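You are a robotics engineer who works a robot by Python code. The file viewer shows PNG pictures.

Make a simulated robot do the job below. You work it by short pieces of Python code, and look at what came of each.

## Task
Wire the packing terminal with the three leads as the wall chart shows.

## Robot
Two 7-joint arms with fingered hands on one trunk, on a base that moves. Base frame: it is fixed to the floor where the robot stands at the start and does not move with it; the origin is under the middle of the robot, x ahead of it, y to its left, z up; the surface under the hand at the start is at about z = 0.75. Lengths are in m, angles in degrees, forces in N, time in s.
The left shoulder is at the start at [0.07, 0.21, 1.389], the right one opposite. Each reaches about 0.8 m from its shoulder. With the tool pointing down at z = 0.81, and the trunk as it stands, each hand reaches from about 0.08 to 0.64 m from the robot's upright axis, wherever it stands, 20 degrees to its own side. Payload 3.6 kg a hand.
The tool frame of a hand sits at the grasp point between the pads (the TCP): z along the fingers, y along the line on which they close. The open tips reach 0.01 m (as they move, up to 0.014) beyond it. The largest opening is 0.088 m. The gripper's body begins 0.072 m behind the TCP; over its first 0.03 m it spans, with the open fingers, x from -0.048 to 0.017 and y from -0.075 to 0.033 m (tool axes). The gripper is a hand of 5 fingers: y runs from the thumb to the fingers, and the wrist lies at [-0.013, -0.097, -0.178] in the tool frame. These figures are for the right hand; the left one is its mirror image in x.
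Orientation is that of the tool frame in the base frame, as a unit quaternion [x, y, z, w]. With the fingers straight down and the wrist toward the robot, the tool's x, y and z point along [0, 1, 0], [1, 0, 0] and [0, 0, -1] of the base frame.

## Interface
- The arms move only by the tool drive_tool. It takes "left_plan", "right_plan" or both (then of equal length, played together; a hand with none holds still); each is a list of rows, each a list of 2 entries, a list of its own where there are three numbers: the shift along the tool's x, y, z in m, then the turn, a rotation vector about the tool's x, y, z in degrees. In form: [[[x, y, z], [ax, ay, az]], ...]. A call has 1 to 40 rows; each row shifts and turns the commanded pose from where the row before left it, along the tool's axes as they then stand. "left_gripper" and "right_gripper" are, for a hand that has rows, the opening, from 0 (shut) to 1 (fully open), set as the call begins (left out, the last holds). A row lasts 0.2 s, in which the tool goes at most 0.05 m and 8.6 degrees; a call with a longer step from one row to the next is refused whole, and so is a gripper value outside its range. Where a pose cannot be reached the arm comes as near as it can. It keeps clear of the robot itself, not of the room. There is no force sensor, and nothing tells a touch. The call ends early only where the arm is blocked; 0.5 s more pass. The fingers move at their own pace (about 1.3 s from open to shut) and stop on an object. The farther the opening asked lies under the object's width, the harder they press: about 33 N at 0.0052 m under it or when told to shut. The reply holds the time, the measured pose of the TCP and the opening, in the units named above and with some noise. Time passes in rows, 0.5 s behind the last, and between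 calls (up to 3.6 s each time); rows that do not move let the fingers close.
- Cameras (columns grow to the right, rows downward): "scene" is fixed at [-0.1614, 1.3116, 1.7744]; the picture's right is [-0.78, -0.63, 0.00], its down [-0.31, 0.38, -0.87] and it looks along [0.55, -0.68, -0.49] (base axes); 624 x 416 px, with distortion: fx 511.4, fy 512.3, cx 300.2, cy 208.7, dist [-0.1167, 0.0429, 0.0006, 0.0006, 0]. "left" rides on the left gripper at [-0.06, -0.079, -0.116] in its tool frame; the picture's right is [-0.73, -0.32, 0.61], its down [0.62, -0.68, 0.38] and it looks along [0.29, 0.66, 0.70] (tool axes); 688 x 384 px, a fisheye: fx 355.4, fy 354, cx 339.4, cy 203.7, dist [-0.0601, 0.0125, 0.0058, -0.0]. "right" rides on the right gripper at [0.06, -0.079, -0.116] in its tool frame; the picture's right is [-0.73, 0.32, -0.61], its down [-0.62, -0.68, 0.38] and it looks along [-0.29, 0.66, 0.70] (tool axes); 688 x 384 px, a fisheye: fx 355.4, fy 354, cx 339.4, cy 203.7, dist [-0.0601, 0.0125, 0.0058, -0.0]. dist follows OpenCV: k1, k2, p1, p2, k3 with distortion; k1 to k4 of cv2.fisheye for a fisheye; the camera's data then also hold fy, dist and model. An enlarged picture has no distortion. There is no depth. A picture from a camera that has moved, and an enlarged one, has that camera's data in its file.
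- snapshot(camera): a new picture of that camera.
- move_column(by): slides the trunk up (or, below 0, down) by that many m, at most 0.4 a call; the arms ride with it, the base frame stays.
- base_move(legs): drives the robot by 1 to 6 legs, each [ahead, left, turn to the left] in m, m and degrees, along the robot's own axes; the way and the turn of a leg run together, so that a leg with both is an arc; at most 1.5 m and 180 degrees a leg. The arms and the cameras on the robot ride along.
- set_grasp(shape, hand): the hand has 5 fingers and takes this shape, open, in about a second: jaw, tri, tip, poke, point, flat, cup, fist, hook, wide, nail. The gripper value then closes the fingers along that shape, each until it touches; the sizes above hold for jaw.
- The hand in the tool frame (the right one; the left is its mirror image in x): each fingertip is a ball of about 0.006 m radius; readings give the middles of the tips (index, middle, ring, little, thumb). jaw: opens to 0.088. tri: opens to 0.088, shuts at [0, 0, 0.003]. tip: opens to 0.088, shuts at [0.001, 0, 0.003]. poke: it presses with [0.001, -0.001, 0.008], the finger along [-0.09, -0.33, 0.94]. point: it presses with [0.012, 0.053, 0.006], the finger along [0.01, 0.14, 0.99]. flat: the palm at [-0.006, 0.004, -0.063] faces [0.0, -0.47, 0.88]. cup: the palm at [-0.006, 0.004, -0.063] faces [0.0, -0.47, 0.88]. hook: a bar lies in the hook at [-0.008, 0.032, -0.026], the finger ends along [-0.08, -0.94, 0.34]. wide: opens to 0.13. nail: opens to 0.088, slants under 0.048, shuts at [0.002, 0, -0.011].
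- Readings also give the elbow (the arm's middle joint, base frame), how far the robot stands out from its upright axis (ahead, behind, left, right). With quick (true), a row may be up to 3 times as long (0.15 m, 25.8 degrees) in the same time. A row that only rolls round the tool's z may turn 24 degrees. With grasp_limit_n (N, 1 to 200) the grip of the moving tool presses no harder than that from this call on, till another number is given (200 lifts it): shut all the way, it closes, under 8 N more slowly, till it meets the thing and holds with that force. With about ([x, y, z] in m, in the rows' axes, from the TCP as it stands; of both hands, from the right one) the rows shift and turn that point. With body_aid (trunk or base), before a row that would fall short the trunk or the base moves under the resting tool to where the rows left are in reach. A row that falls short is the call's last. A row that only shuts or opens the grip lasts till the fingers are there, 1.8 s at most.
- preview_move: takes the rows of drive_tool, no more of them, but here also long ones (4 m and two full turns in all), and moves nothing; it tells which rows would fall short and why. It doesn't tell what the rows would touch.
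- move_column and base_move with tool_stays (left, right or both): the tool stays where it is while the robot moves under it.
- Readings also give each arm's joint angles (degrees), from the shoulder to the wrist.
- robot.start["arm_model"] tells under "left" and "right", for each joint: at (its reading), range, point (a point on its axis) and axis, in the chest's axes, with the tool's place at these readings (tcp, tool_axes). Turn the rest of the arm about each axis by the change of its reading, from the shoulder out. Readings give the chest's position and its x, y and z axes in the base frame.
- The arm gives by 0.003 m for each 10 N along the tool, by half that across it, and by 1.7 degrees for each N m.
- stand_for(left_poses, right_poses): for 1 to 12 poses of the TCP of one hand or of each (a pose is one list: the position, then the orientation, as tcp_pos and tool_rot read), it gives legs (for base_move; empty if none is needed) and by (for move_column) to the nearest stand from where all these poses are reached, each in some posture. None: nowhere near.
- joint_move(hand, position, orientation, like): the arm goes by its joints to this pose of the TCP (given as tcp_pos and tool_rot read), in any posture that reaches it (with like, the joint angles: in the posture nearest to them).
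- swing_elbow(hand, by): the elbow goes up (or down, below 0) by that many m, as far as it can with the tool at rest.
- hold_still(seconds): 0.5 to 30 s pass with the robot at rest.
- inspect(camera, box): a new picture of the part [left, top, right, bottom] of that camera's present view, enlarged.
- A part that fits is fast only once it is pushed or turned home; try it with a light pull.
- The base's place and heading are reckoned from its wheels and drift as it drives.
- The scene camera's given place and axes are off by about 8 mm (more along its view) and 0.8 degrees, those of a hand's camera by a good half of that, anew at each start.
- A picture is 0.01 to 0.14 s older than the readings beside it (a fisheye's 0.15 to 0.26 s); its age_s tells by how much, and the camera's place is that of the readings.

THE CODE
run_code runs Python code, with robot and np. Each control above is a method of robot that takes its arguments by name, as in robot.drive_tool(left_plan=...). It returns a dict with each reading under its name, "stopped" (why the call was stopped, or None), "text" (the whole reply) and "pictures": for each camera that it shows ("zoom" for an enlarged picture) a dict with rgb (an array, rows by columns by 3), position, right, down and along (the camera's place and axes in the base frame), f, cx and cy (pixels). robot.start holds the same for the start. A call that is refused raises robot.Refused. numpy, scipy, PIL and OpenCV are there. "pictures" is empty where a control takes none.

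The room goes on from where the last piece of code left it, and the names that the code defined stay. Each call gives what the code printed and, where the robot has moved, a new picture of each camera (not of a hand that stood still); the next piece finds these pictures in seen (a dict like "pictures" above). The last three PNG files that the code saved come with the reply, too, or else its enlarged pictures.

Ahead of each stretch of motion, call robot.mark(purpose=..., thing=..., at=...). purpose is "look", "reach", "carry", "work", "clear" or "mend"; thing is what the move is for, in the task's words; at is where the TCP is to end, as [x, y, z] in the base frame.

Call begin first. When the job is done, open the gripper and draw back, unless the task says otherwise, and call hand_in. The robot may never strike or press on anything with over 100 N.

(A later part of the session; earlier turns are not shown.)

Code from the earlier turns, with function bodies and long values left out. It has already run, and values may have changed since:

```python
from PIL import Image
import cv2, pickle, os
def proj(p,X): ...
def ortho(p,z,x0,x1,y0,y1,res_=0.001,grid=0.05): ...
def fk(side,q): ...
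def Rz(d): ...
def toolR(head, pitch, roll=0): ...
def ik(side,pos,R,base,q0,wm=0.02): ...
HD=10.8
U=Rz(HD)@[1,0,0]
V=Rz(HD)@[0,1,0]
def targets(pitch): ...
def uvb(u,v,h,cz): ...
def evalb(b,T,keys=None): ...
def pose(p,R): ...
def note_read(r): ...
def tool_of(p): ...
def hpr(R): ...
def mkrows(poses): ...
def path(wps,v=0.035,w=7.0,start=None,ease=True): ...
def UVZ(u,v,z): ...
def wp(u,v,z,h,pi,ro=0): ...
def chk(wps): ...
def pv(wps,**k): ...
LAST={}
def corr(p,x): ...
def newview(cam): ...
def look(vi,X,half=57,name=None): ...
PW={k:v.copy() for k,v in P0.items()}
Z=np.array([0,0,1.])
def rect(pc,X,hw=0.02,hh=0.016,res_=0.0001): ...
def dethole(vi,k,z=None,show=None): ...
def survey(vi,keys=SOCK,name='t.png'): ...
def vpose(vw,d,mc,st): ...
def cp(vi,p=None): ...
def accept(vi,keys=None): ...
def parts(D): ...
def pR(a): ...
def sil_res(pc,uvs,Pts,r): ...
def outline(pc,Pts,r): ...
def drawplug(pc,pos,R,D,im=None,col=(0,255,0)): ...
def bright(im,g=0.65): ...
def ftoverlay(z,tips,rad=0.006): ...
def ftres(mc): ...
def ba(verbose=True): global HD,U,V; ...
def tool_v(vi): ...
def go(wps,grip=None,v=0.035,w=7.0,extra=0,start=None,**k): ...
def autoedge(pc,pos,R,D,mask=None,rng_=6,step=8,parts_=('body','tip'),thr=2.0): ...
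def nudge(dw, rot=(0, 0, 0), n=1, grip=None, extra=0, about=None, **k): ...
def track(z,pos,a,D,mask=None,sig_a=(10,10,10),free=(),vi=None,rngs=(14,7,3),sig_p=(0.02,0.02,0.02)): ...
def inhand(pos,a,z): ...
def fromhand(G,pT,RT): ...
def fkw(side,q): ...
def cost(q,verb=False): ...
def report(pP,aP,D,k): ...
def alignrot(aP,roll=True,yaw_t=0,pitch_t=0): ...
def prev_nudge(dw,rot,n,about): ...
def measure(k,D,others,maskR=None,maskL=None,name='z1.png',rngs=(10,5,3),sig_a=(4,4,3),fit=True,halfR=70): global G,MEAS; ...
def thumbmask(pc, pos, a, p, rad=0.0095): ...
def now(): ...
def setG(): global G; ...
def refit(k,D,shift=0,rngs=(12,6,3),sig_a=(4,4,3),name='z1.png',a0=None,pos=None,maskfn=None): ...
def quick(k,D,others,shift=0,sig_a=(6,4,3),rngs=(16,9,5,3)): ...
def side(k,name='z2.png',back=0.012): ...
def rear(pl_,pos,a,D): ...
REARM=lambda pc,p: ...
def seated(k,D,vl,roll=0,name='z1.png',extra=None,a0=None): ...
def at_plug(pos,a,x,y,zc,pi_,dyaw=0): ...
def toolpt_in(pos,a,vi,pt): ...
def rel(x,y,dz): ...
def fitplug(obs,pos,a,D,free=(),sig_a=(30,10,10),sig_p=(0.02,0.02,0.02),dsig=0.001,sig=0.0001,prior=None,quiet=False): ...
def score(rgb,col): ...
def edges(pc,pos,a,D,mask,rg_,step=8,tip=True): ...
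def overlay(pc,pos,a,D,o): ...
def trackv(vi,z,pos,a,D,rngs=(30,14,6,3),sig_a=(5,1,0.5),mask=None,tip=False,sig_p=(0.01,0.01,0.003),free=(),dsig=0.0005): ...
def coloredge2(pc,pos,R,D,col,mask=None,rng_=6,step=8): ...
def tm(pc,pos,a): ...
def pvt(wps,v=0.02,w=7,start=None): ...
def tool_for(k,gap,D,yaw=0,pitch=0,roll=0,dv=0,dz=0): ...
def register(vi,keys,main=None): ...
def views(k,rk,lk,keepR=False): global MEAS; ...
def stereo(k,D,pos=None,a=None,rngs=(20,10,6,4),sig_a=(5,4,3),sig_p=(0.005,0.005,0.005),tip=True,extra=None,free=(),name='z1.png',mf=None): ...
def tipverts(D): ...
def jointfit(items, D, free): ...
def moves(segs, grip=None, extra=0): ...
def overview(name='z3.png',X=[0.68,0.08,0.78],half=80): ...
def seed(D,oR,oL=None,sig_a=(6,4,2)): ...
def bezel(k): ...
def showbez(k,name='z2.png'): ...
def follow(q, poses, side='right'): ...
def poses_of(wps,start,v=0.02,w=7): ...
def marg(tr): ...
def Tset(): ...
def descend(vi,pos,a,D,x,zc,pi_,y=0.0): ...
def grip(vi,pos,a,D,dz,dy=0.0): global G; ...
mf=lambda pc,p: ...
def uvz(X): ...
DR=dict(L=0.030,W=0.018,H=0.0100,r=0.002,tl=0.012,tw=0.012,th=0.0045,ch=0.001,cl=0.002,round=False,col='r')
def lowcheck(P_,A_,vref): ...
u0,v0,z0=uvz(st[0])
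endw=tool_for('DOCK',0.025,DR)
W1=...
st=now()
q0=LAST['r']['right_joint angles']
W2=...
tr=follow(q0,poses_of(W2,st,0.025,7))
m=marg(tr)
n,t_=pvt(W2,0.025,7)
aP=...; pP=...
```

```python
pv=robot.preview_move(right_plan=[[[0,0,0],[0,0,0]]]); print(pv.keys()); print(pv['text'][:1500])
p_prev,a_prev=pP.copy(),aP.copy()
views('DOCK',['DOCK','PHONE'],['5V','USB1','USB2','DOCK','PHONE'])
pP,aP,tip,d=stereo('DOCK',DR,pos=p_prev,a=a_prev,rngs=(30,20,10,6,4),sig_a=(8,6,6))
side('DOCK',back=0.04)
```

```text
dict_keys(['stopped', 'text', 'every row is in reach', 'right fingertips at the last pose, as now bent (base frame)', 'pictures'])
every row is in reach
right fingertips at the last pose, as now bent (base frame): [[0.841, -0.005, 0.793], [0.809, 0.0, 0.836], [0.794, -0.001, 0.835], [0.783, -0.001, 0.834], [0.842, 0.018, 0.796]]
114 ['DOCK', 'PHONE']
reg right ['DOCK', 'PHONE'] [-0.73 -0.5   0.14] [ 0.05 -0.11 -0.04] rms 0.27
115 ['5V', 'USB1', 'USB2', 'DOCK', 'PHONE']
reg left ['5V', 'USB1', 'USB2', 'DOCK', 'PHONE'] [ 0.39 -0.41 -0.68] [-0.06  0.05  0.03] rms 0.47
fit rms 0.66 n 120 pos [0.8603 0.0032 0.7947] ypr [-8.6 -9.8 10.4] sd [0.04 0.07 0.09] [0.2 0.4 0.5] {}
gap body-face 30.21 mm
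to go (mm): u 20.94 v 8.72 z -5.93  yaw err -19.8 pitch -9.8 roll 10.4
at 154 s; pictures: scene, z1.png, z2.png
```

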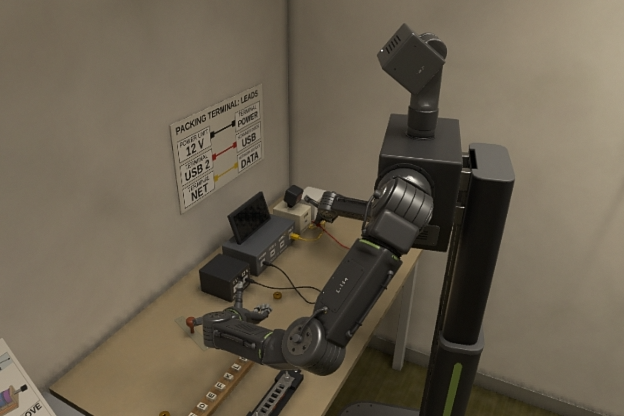

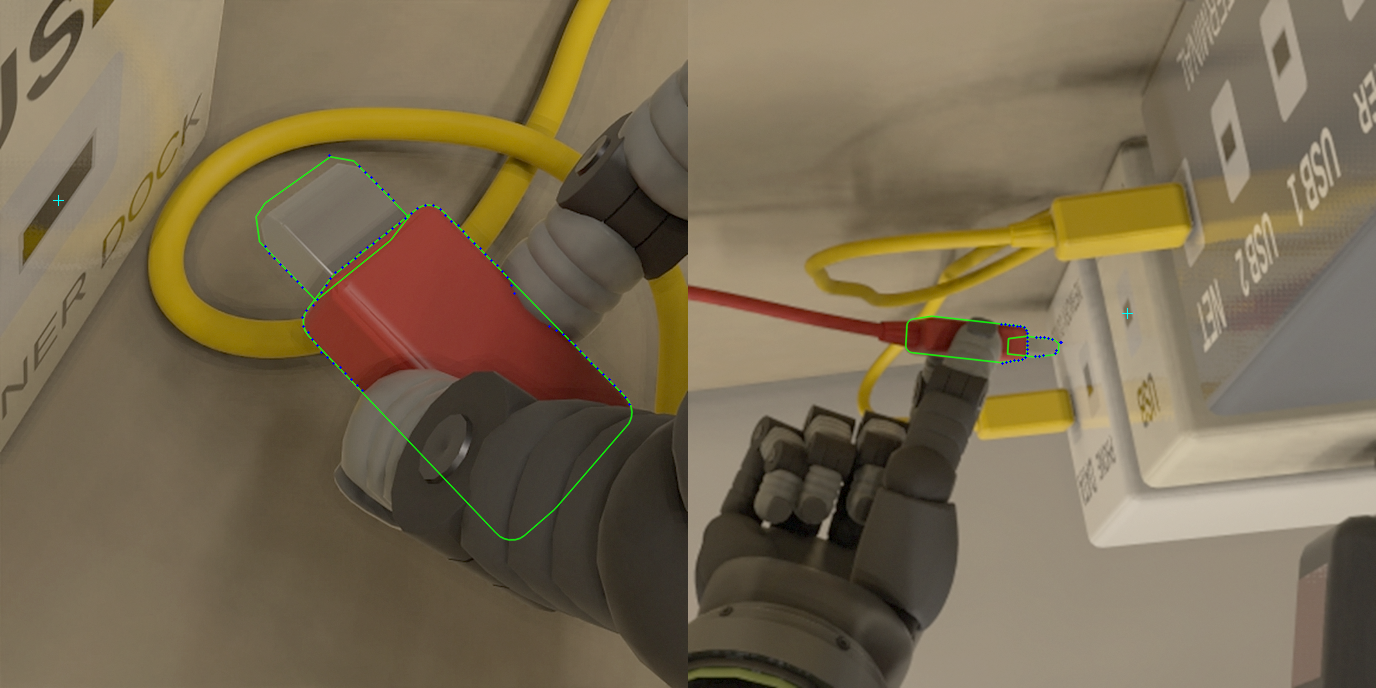

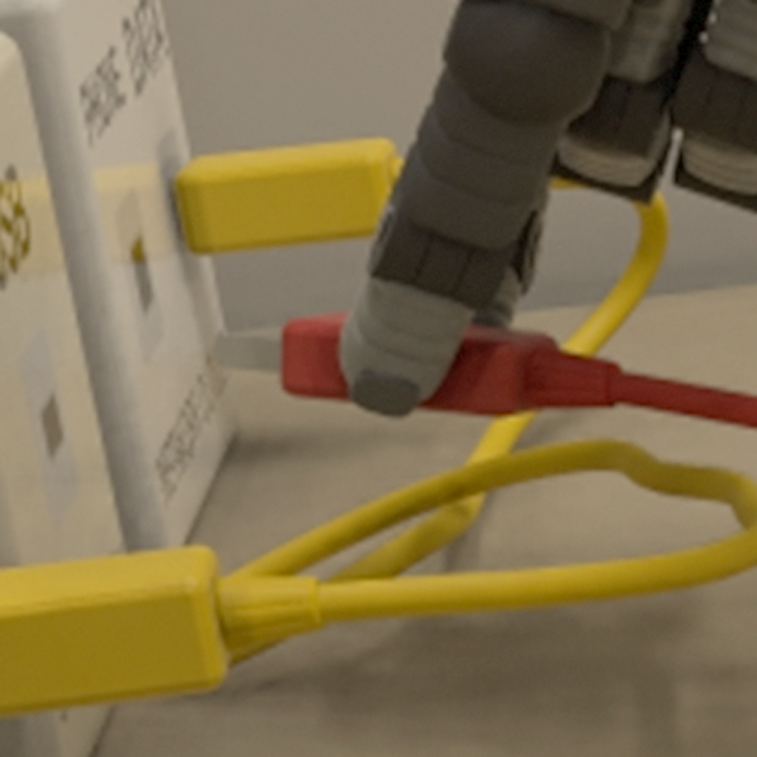

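```python
def curtips():
    pv=robot.preview_move(right_plan=[[[0,0,0],[0,0,0]]]); T_=np.array(pv['right fingertips at the last pose, as now bent (base frame)']); return T_
setG()
rot=alignrot(aP,yaw_t=0); dw=d-0.007*U
print(rot,dw,tool_for('DOCK',0.007,DR))
t_=prev_nudge(dw,rot,5,tip); print(t_)
if 'every' in t_:
    robot.mark(purpose='carry',thing='first red plug to SCANNER DOCK USB',at=[float(a) for a in tool_for('DOCK',0.007,DR)[:3]])
    r=nudge(dw,rot,5,about=tip,extra=1)
```

```text
[-10.6438   9.5782  18.7966] [ 0.012   0.0113 -0.0059] [np.float64(0.852783065276599), np.float64(0.004719918321541959), np.float64(0.795027975033091), np.float64(30.860881594754566), np.float64(13.799403885674833), np.float64(-7.097855148587004)]
every row is in reach
stopped None t 156.0 tcp [0.8514 0.0036 0.7955] [30.37 13.84 -6.7 ] read [0.8507, 0.0052, 0.7951] w 0.0128 q [-8.8, 24.4, 11.4, 84.9, -17.7, -60.9, 91.6]
tips [0.0007, 0.0095, 0.0031] [0.0025, -0.0133, 0.0022]
at 156 s; pictures: scene, right
```

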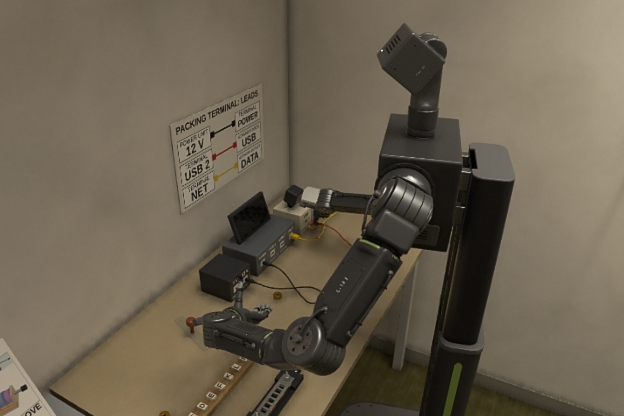

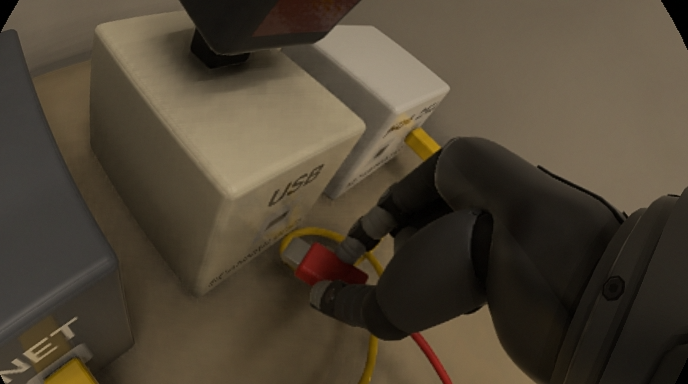

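```python
def fixtips():
    T_=curtips(); p,R=now(); LAST['r']=dict(LAST['r']); LAST['r']['right_fingertips']=[list(R.T@(t-p)) for t in T_]
    print('tips now',np.round(LAST['r']['right_fingertips'][0],4),np.round(LAST['r']['right_fingertips'][4],4))
fixtips()
views('DOCK',['DOCK','PHONE'],['5V','USB1','USB2','DOCK','PHONE'])
pP,aP,tip,d=stereo('DOCK',DR,a=MEAS['a']+[10,0,-5],pos=MEAS['pos']+0.003*V,rngs=(40,30,20,10,6,4),sig_a=(10,6,6))
showbez('DOCK')
```

```text
tips now [0.0011 0.0073 0.0038] [ 0.0021 -0.0155  0.0023]
116 ['PHONE']
reg right ['PHONE'] [-0.86 -0.11  0.07] [ 0.01 -0.09 -0.02] rms 0.26
117 ['5V', 'USB1', 'USB2', 'DOCK', 'PHONE']
reg left ['5V', 'USB1', 'USB2', 'DOCK', 'PHONE'] [ 0.44 -0.25 -0.56] [-0.04  0.06  0.04] rms 0.43
fit rms 0.65 n 140 pos [0.8682 0.0128 0.7885] ypr [24.1  3.8 -5.7] sd [0.03 0.07 0.08] [0.2 0.3 0.6] {}
gap body-face 20.60 mm
to go (mm): u 10.87 v -4.69 z 2.63  yaw err 12.9 pitch 3.8 roll -5.7
at 156 s; pictures: scene, z1.png, z2.png
```

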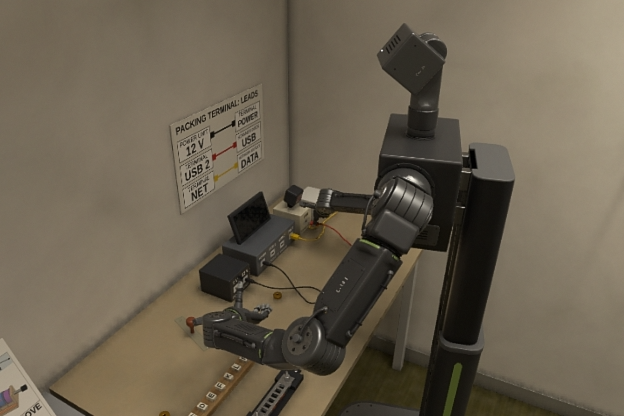

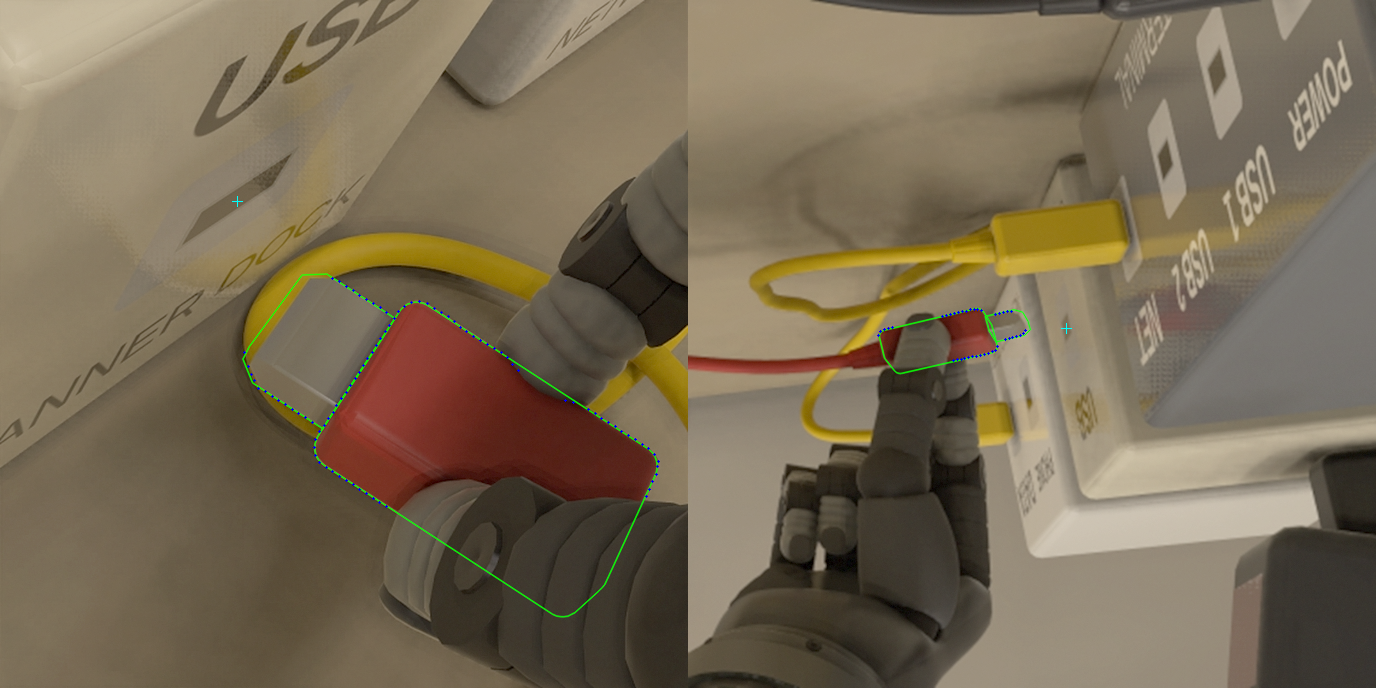

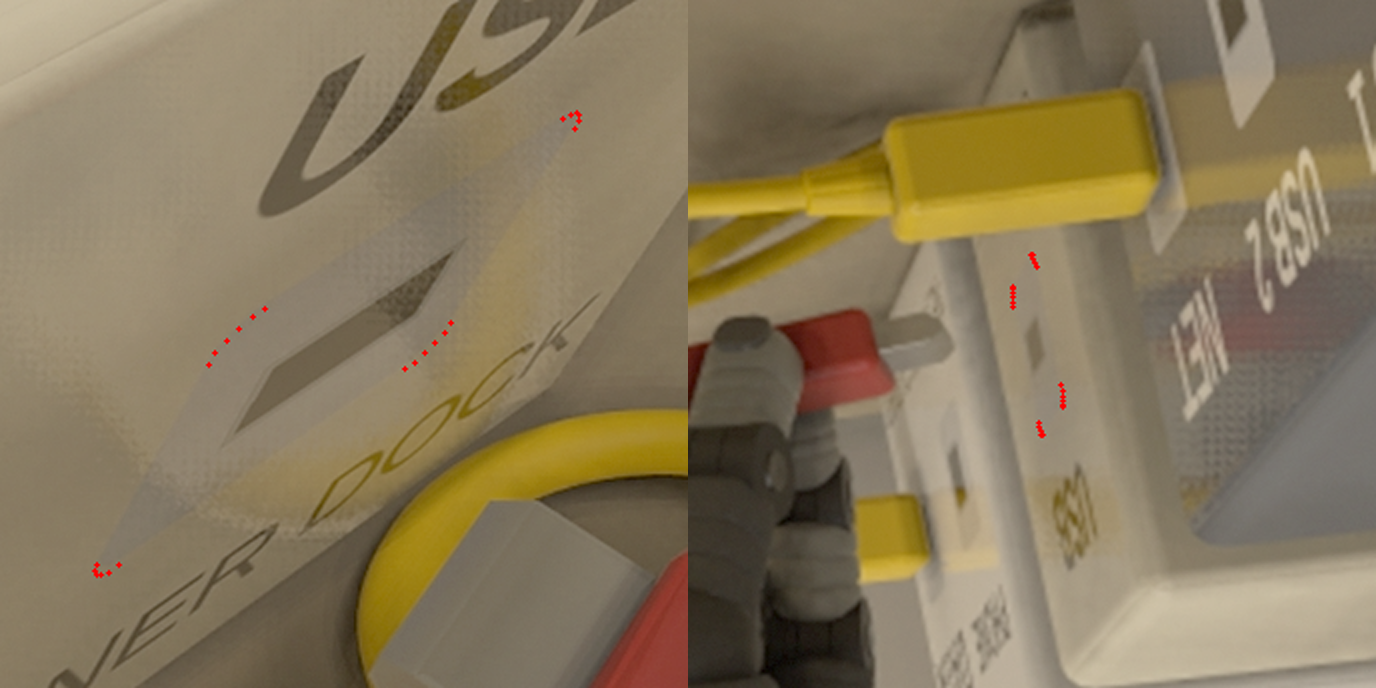

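```python
setG()
rot=alignrot(aP,yaw_t=0); dw=d-0.004*U
print(rot,dw,tool_for('DOCK',0.004,DR))
t_=prev_nudge(dw,rot,4,tip); print(t_)
if 'every' in t_:
    r=nudge(dw,rot,4,about=tip,extra=1)
    views('DOCK',['DOCK','PHONE'],['5V','USB1','USB2','DOCK','PHONE'])
    pP,aP,tip,d=stereo('DOCK',DR,rngs=(40,30,20,10,6,4),sig_a=(10,6,6))
    showbez('DOCK')
```

```text
[  6.5423  -1.8638 -13.0821] [ 0.0077 -0.0033  0.0026] [np.float64(0.8573663962747377), np.float64(0.0069835548003437204), np.float64(0.7959193232411002), np.float64(17.018410553222324), np.float64(18.21740624212912), np.float64(-1.44888122652179)]
every row is in reach
stopped None t 157.3 tcp [0.855  0.0071 0.7954] [17.12 18.2  -1.55] read [0.8553, 0.0072, 0.7954] w 0.0128 q [-4.3, 20.2, 15.6, 82.9, -18.6, -65.8, 98.0]
tips [0.0007, 0.0095, 0.0031] [0.001, -0.0131, 0.0016]
118 []
reg right [] [0. 0. 0.] [0. 0. 0.] rms 0.00
119 ['5V', 'USB1', 'USB2', 'DOCK']
reg left ['5V', 'USB1', 'USB2', 'DOCK'] [ 0.37 -0.4  -0.68] [-0.05  0.06  0.03] rms 0.41
fit rms 0.74 n 112 pos [0.8705 0.0154 0.7901] ypr [21.8  1.4 -1.8] sd [0.05 0.06 0.08] [0.2 0.3 0.6] {}
gap body-face 17.87 mm
to go (mm): u 8.04 v -6.44 z 0.59  yaw err 10.7 pitch 1.4 roll -1.8
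at 158 s; pictures: scene, right, z1.png, z2.png
```

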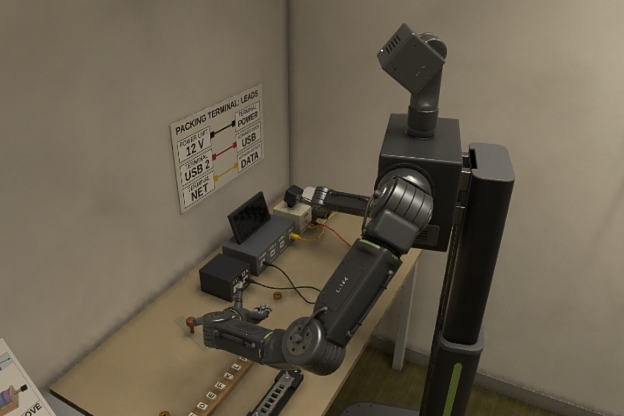

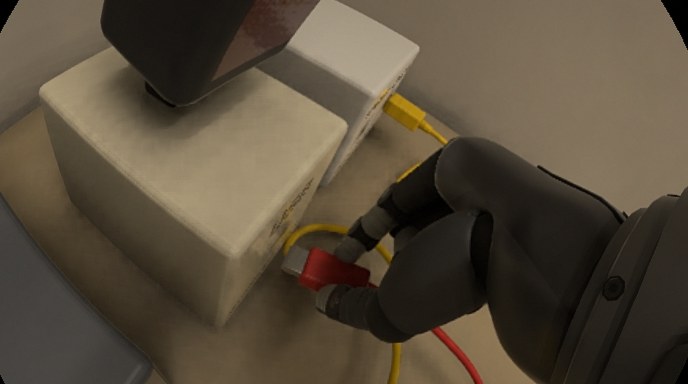

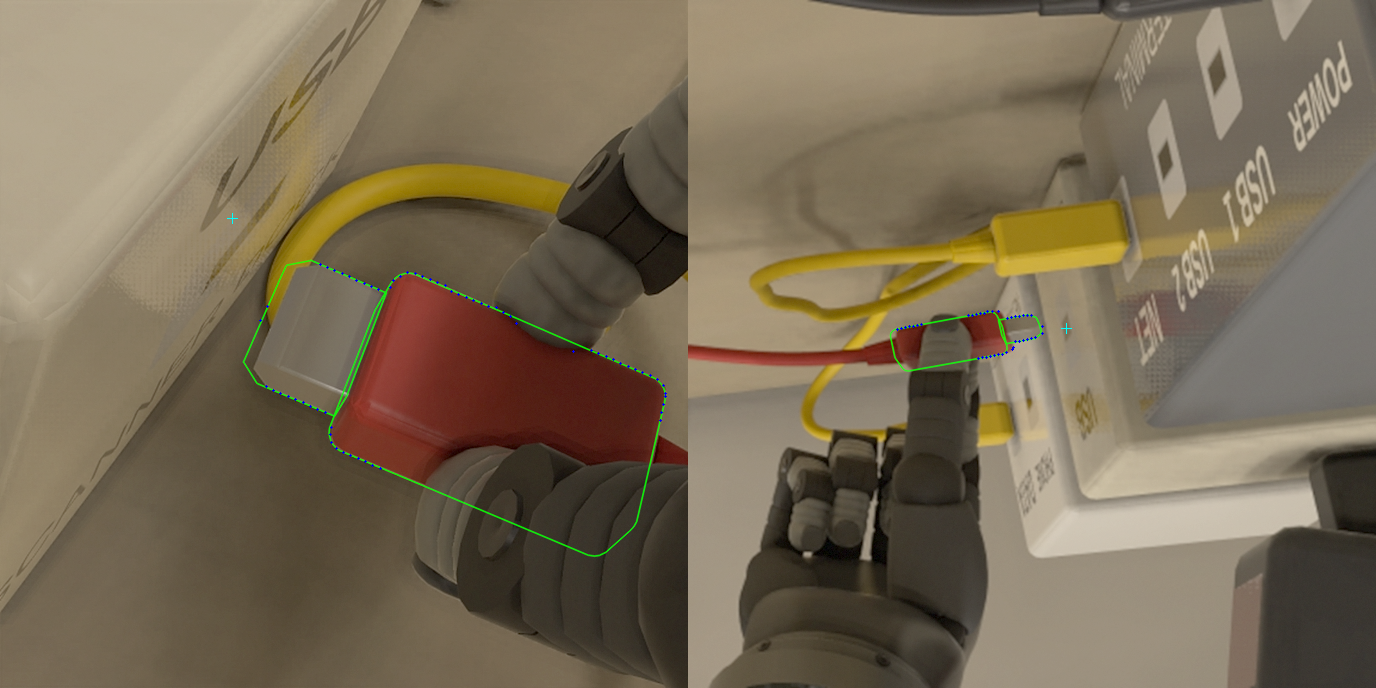

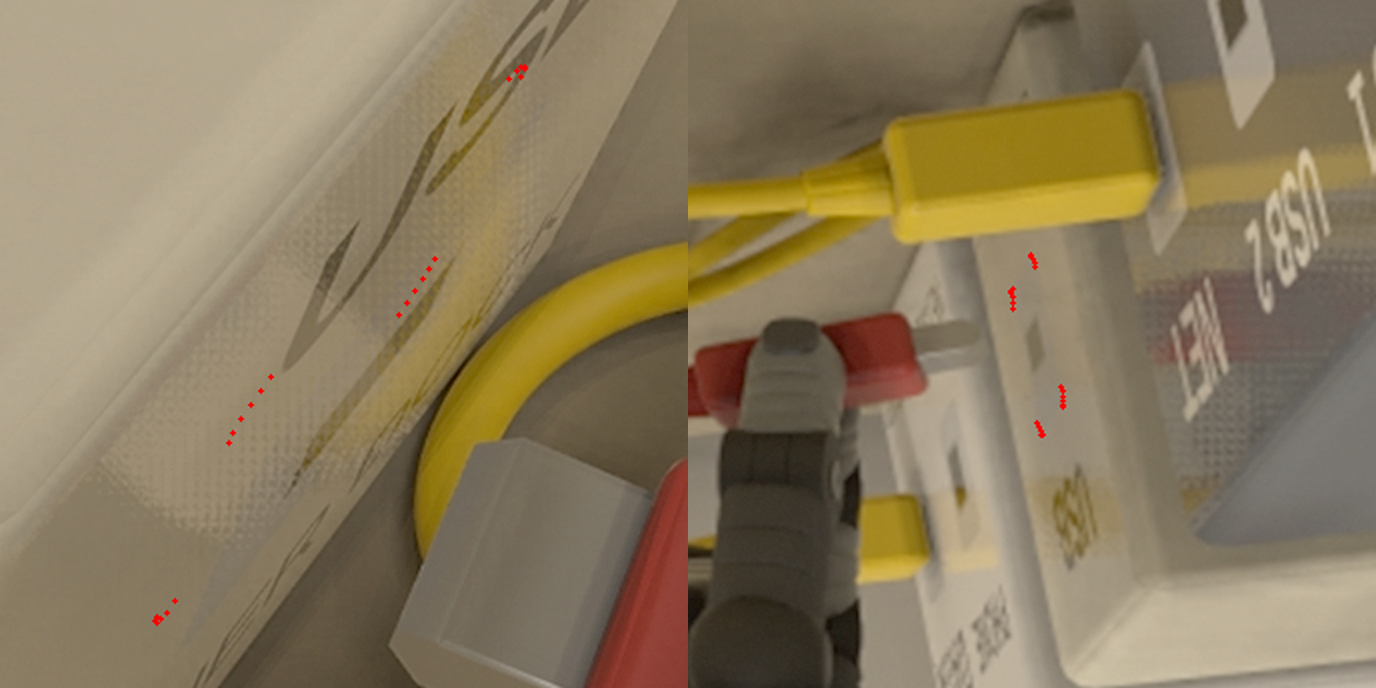

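```python
fixtips()
for i in range(8):
    r=robot.hold_still(seconds=0.5); print(r['t'],r['right_fingertips'][0],r['right_fingertips'][4],r['right_width'])
LAST['r']=r
```

```text
tips now [0.0014 0.0091 0.0033] [ 0.0002 -0.0133  0.0023]
158.6 [0.0007, 0.0095, 0.0031] [0.0001, -0.0133, 0.002] 0.0133
159.2 [0.0007, 0.0095, 0.0031] [0.0015, -0.0139, 0.0023] 0.0132
159.8 [0.0007, 0.0095, 0.0031] [0.0015, -0.0139, 0.0023] 0.0133
160.3 [0.0007, 0.0095, 0.0031] [0.0015, -0.0139, 0.0023] 0.0133
160.8 [0.0007, 0.0095, 0.0031] [0.0015, -0.0139, 0.0023] 0.0133
161.3 [0.0007, 0.0095, 0.0031] [0.0015, -0.0139, 0.0023] 0.0133
161.8 [0.0007, 0.0095, 0.0031] [0.0015, -0.0139, 0.0023] 0.0133
162.3 [0.0007, 0.0095, 0.0031] [0.0015, -0.0139, 0.0023] 0.0133
at 162 s; pictures: scene
```

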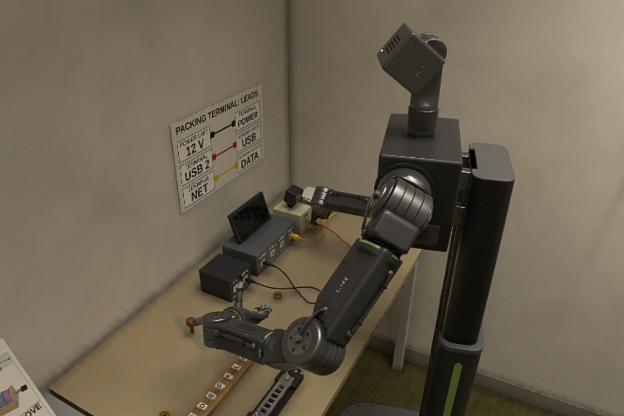

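```python
views('DOCK',['DOCK','PHONE'],['5V','USB1','USB2','DOCK','PHONE'])
pP,aP,tip,d=stereo('DOCK',DR,rngs=(40,30,20,10,6,4),sig_a=(10,6,6))
def holeview(k,hw=0.00665,hh=0.00285,name='z2.png',half=30):
    z=look(MEAS['vr'],PW[k],half=half); pc=cp(MEAS['vr'],z); g=z['rgb'].astype(np.float32); lo,hi=np.percentile(g,[1,99.5]); im=np.clip((g-lo)/(hi-lo)*255,0,255).astype(np.uint8)
    im2=im.copy(); uv=proj(pc,[PW[k]+a*hw*V+b*hh*Z for a,b in((1,1),(-1,1),(-1,-1),(1,-1))]); cv2.polylines(im2,[uv.round().astype(np.int32)],True,(255,0,0),1)
    print('hole corners',uv.round(0).tolist(),'centre',proj(pc,PW[k]).round(1)); Image.fromarray(np.hstack([im,im2])).save(name); return z
zh=holeview('DOCK')
```

```text
120 ['DOCK']
reg right ['DOCK'] [-1.33 -0.75 -0.1 ] [ 0.05 -0.08  0.02] rms 0.41
121 ['5V', 'USB1', 'USB2', 'DOCK', 'PHONE']
reg left ['5V', 'USB1', 'USB2', 'DOCK', 'PHONE'] [ 0.43 -0.27 -0.66] [-0.04  0.05  0.04] rms 0.41
fit rms 0.72 n 128 pos [0.8737 0.0144 0.7908] ypr [16.  -0.3 -0.3] sd [0.04 0.06 0.08] [0.2 0.3 0.5] {}
gap body-face 14.85 mm
to go (mm): u 4.89 v -3.83 z -0.36  yaw err 4.8 pitch -0.3 roll -0.3
hole corners [[305.0, 388.0], [419.0, 242.0], [397.0, 289.0], [284.0, 434.0]] centre [352.8 336.4]
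at 162 s; pictures: z1.png, z2.png
```

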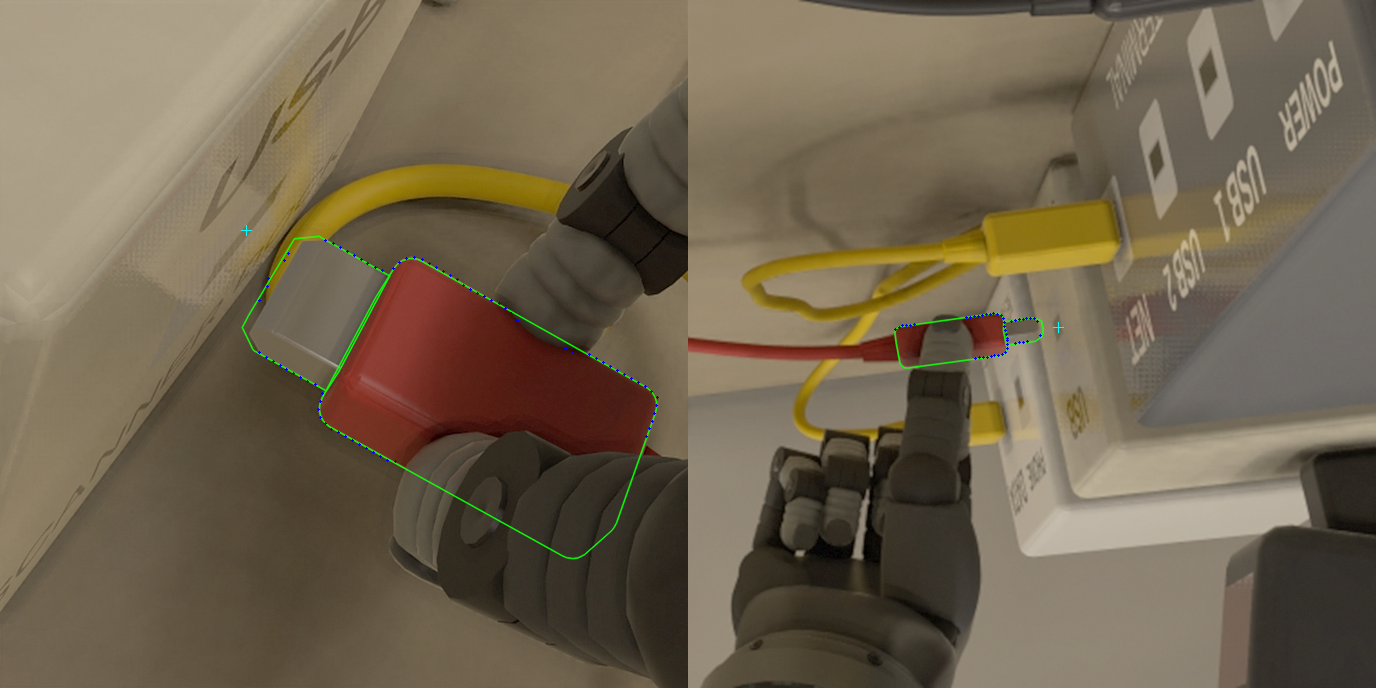

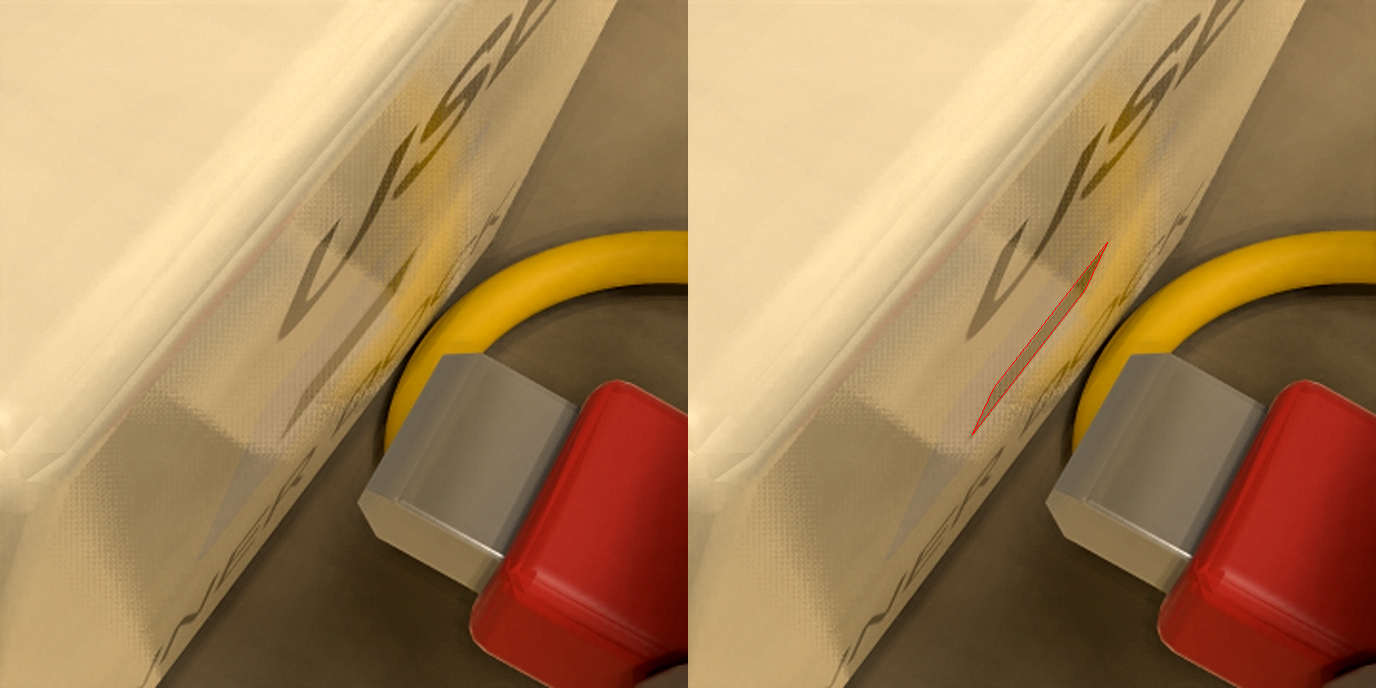

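```python
setG()
rot=alignrot(aP,yaw_t=0); dw=d-0.002*U
t_=prev_nudge(dw,rot,3,tip); print(t_)
if 'every' in t_:
    r=nudge(dw,rot,3,about=tip,extra=2)
    views('DOCK',['DOCK','PHONE'],['5V','USB1','USB2','DOCK','PHONE'])
    pP,aP,tip,d=stereo('DOCK',DR,rngs=(40,30,20,10,6,4),sig_a=(10,6,6))
    zh=holeview('DOCK')
```

```text
every row is in reach
stopped None t 163.4 tcp [0.8593 0.0061 0.7949] [12.51 18.13 -1.52] read [0.8578, 0.0059, 0.7932] w 0.0133 q [-1.7, 18.9, 16.0, 80.8, -21.3, -68.5, 100.9]
tips [0.0007, 0.0095, 0.0031] [0.0015, -0.0139, 0.0023]
122 []
reg right [] [0. 0. 0.] [0. 0. 0.] rms 0.00
123 ['5V', 'USB1', 'USB2', 'DOCK', 'PHONE']
reg left ['5V', 'USB1', 'USB2', 'DOCK', 'PHONE'] [ 0.49 -0.35 -0.69] [-0.04  0.05  0.04] rms 0.42
fit rms 0.75 n 126 pos [0.8768 0.0112 0.7897] ypr [11.  -0.2 -0.1] sd [0.04 0.06 0.09] [0.2 0.3 0.6] {}
gap body-face 12.47 mm
to go (mm): u 2.47 v 0.80 z 0.72  yaw err -0.2 pitch -0.2 roll -0.1
hole corners [[309.0, 396.0], [411.0, 231.0], [388.0, 278.0], [288.0, 440.0]] centre [350.4 334.2]
at 163 s; pictures: scene, right, z1.png, z2.png
```

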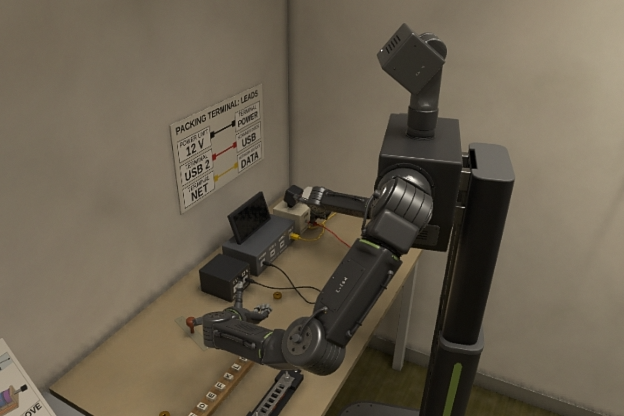

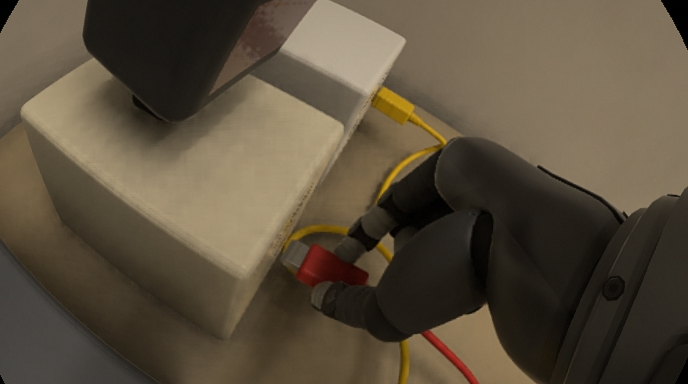

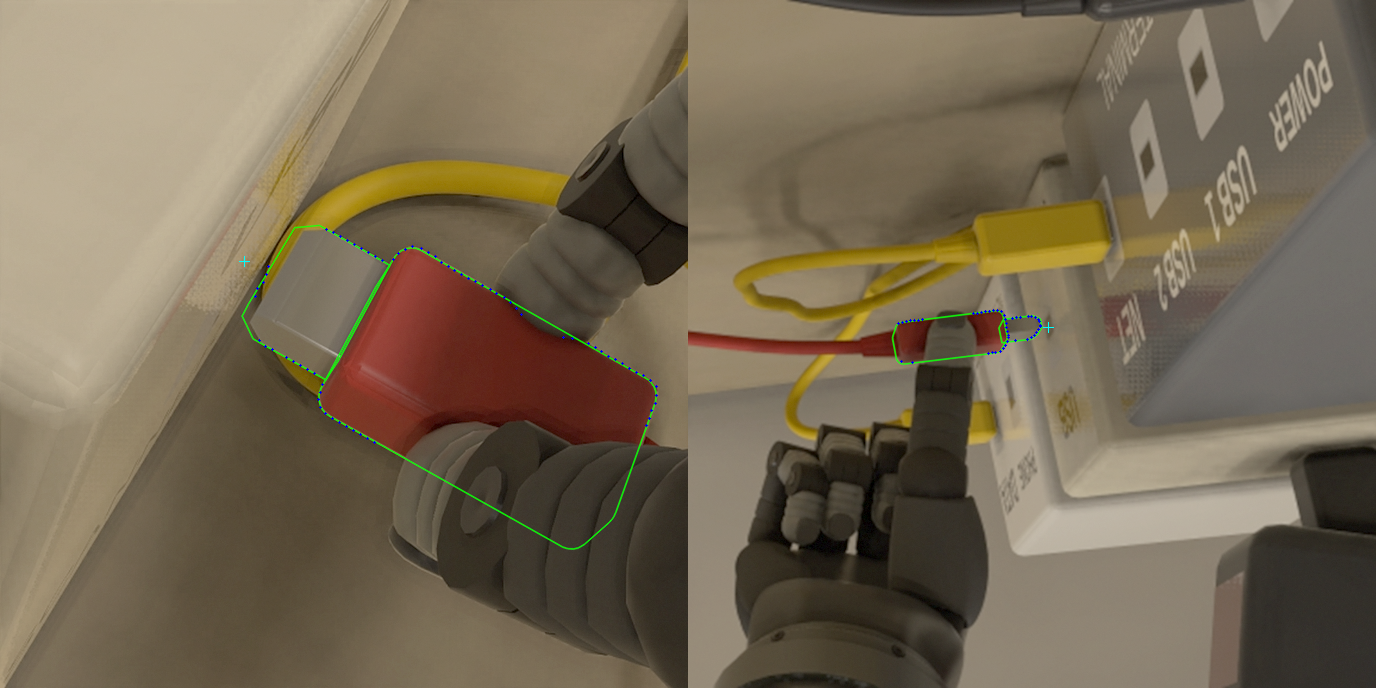

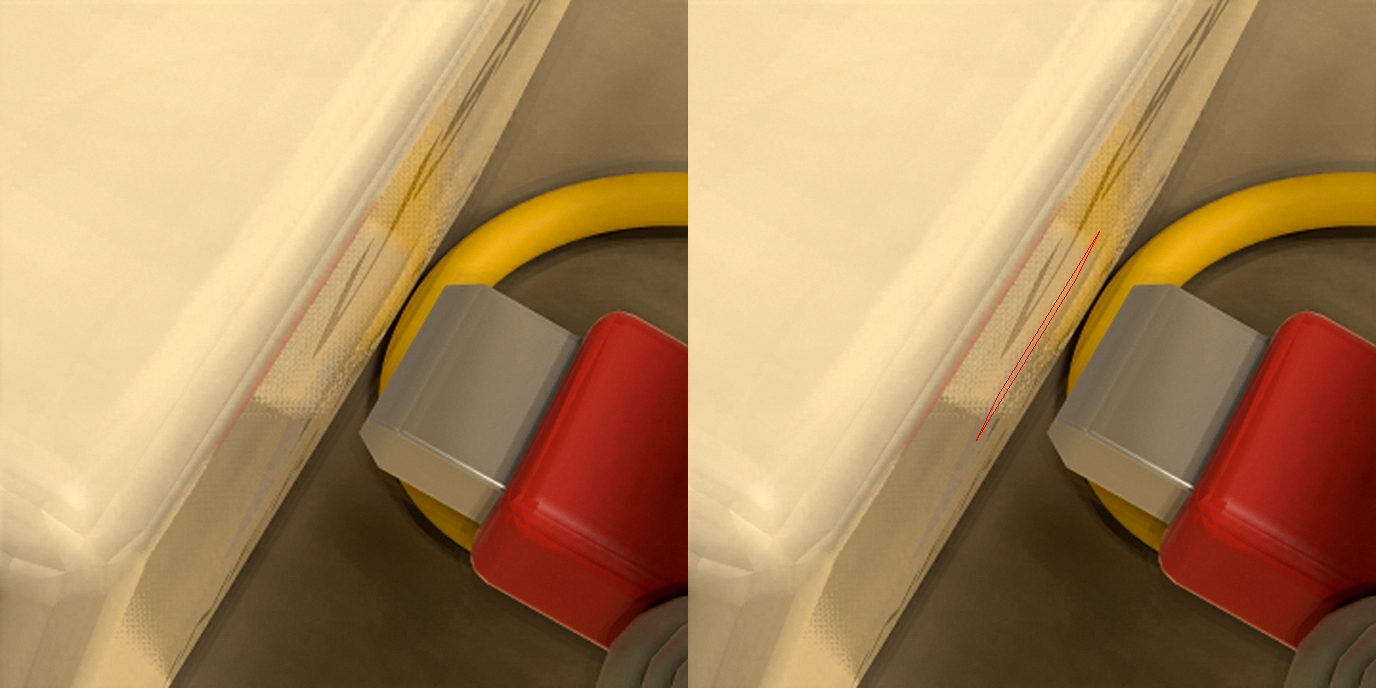

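```python
setG()
robot.mark(purpose='work',thing='push red plug into SCANNER DOCK USB',at=[float(a) for a in tool_for('DOCK',-0.010,DR)[:3]])
r=moves([(0.001*U+0.0003*V+0.0006*Z,1),(0.0045*U,2),(0.005*U+0.0018*V+0.0003*Z,2)],extra=0)
views('DOCK',['DOCK','PHONE'],['5V','USB1','USB2'],keepR=True)
pP,aP,tip,d=stereo('DOCK',DR,pos=PW['DOCK']-0.005*U,a=[HD,0,0],rngs=(40,25,15,10,6,4),sig_a=(8,6,3),tip=False)
side('DOCK')
```

```text
stopped None t 165.0 moved uvz [8.7 1.5 2.5] [12.51 17.97 -1.57] w 0.0123 q [0.3, 20.0, 14.5, 78.7, -20.9, -69.0, 101.5]
tips [0.0008, 0.0105, 0.0032] [0.0, -0.0117, 0.0014]
125 ['5V', 'USB1', 'USB2']
reg left ['5V', 'USB1', 'USB2'] [ 0.29 -0.15 -0.44] [-0.04  0.07  0.03] rms 0.33
fit rms 0.75 n 98 pos [0.883  0.014  0.7913] ypr [13.2  4.6 -0. ] sd [0.03 0.11 0.15] [0.3 0.4 0.8] {}
gap body-face 5.79 mm
to go (mm): u -4.17 v -1.12 z -0.02  yaw err 2.0 pitch 4.6 roll -0.0
at 165 s; pictures: scene, right, z1.png, z2.png
```

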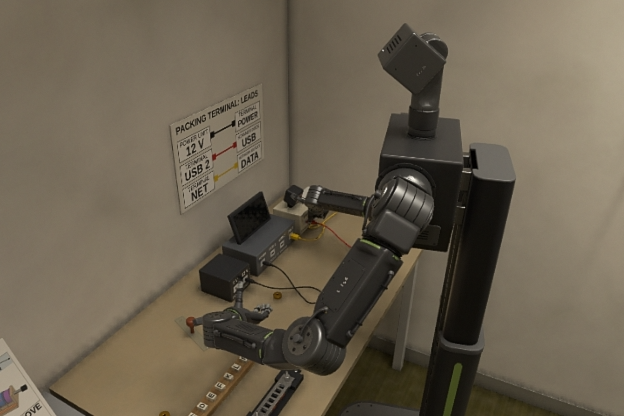

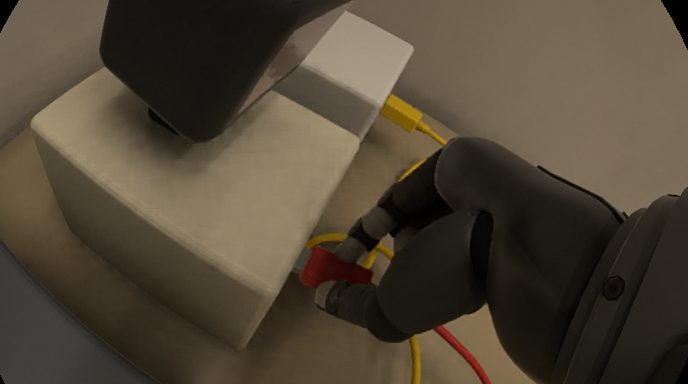

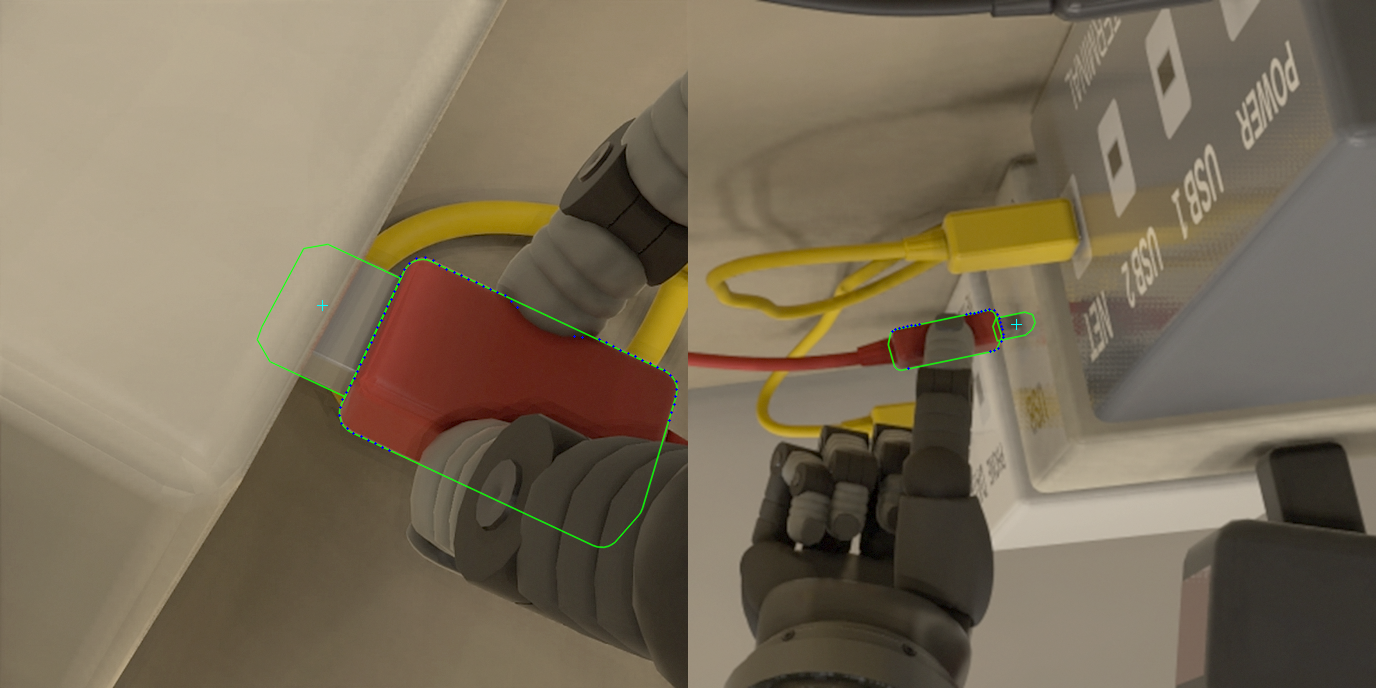

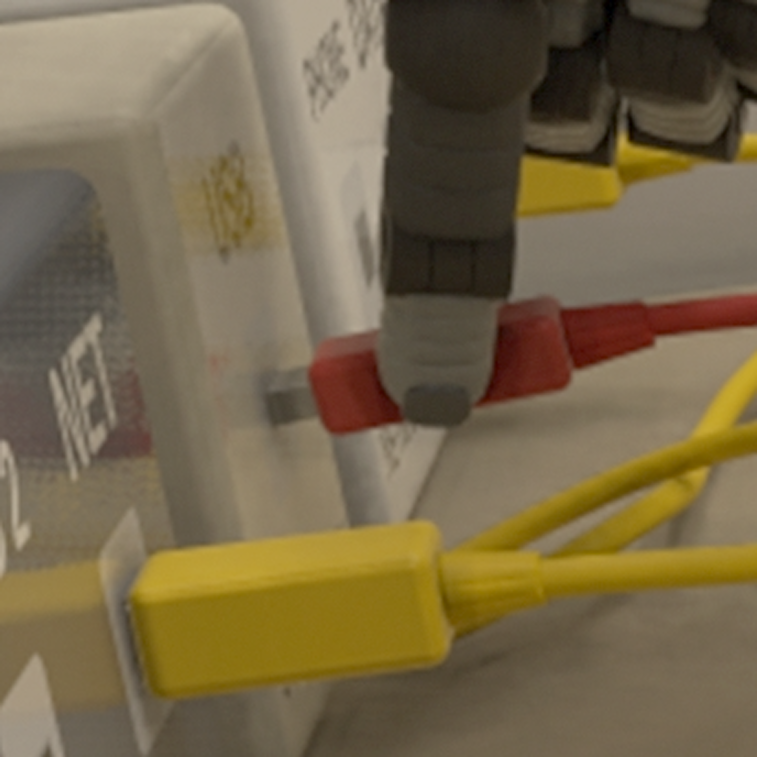

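```python
piv=PW['DOCK']+0.002*U; dw=0.0105*U+0.002*V-0.0018*Z; rot=[0,0,-6]
t_=prev_nudge(dw,rot,4,piv); print(t_)
if 'every' in t_:
    r=nudge(dw,rot,4,about=piv)
    views('DOCK',['DOCK','PHONE'],['5V','USB1','USB2'],keepR=True)
    pP,aP,tip,d=stereo('DOCK',DR,pos=PW['DOCK']-0.001*U,a=[HD,0,0],rngs=(40,25,15,10,6,4),sig_a=(8,6,3),tip=False)
    side('DOCK')
```

```text
every row is in reach
stopped None t 166.3 tcp [0.8731 0.0139 0.7974] [ 6.06 17.76 -1.76] read [0.8733, 0.0139, 0.7959] w 0.014 q [5.0, 18.3, 14.4, 74.4, -24.9, -72.5, 105.8]
tips [0.0003, 0.0152, 0.0034] [-0.0039, -0.0075, 0.0001]
127 ['5V', 'USB1', 'USB2']
reg left ['5V', 'USB1', 'USB2'] [ 0.55  0.14 -0.05] [0.05 0.11 0.01] rms 0.43
fit rms 1.11 n 51 pos [0.8867 0.0129 0.7897] ypr [16.9  4.6  6.9] sd [0.19 0.22 0.21] [0.6 0.6 1.2] {}
gap body-face 2.40 mm
to go (mm): u -7.52 v -0.01 z 1.62  yaw err 5.7 pitch 4.6 roll 6.9
at 166 s; pictures: scene, right, z1.png, z2.png
```

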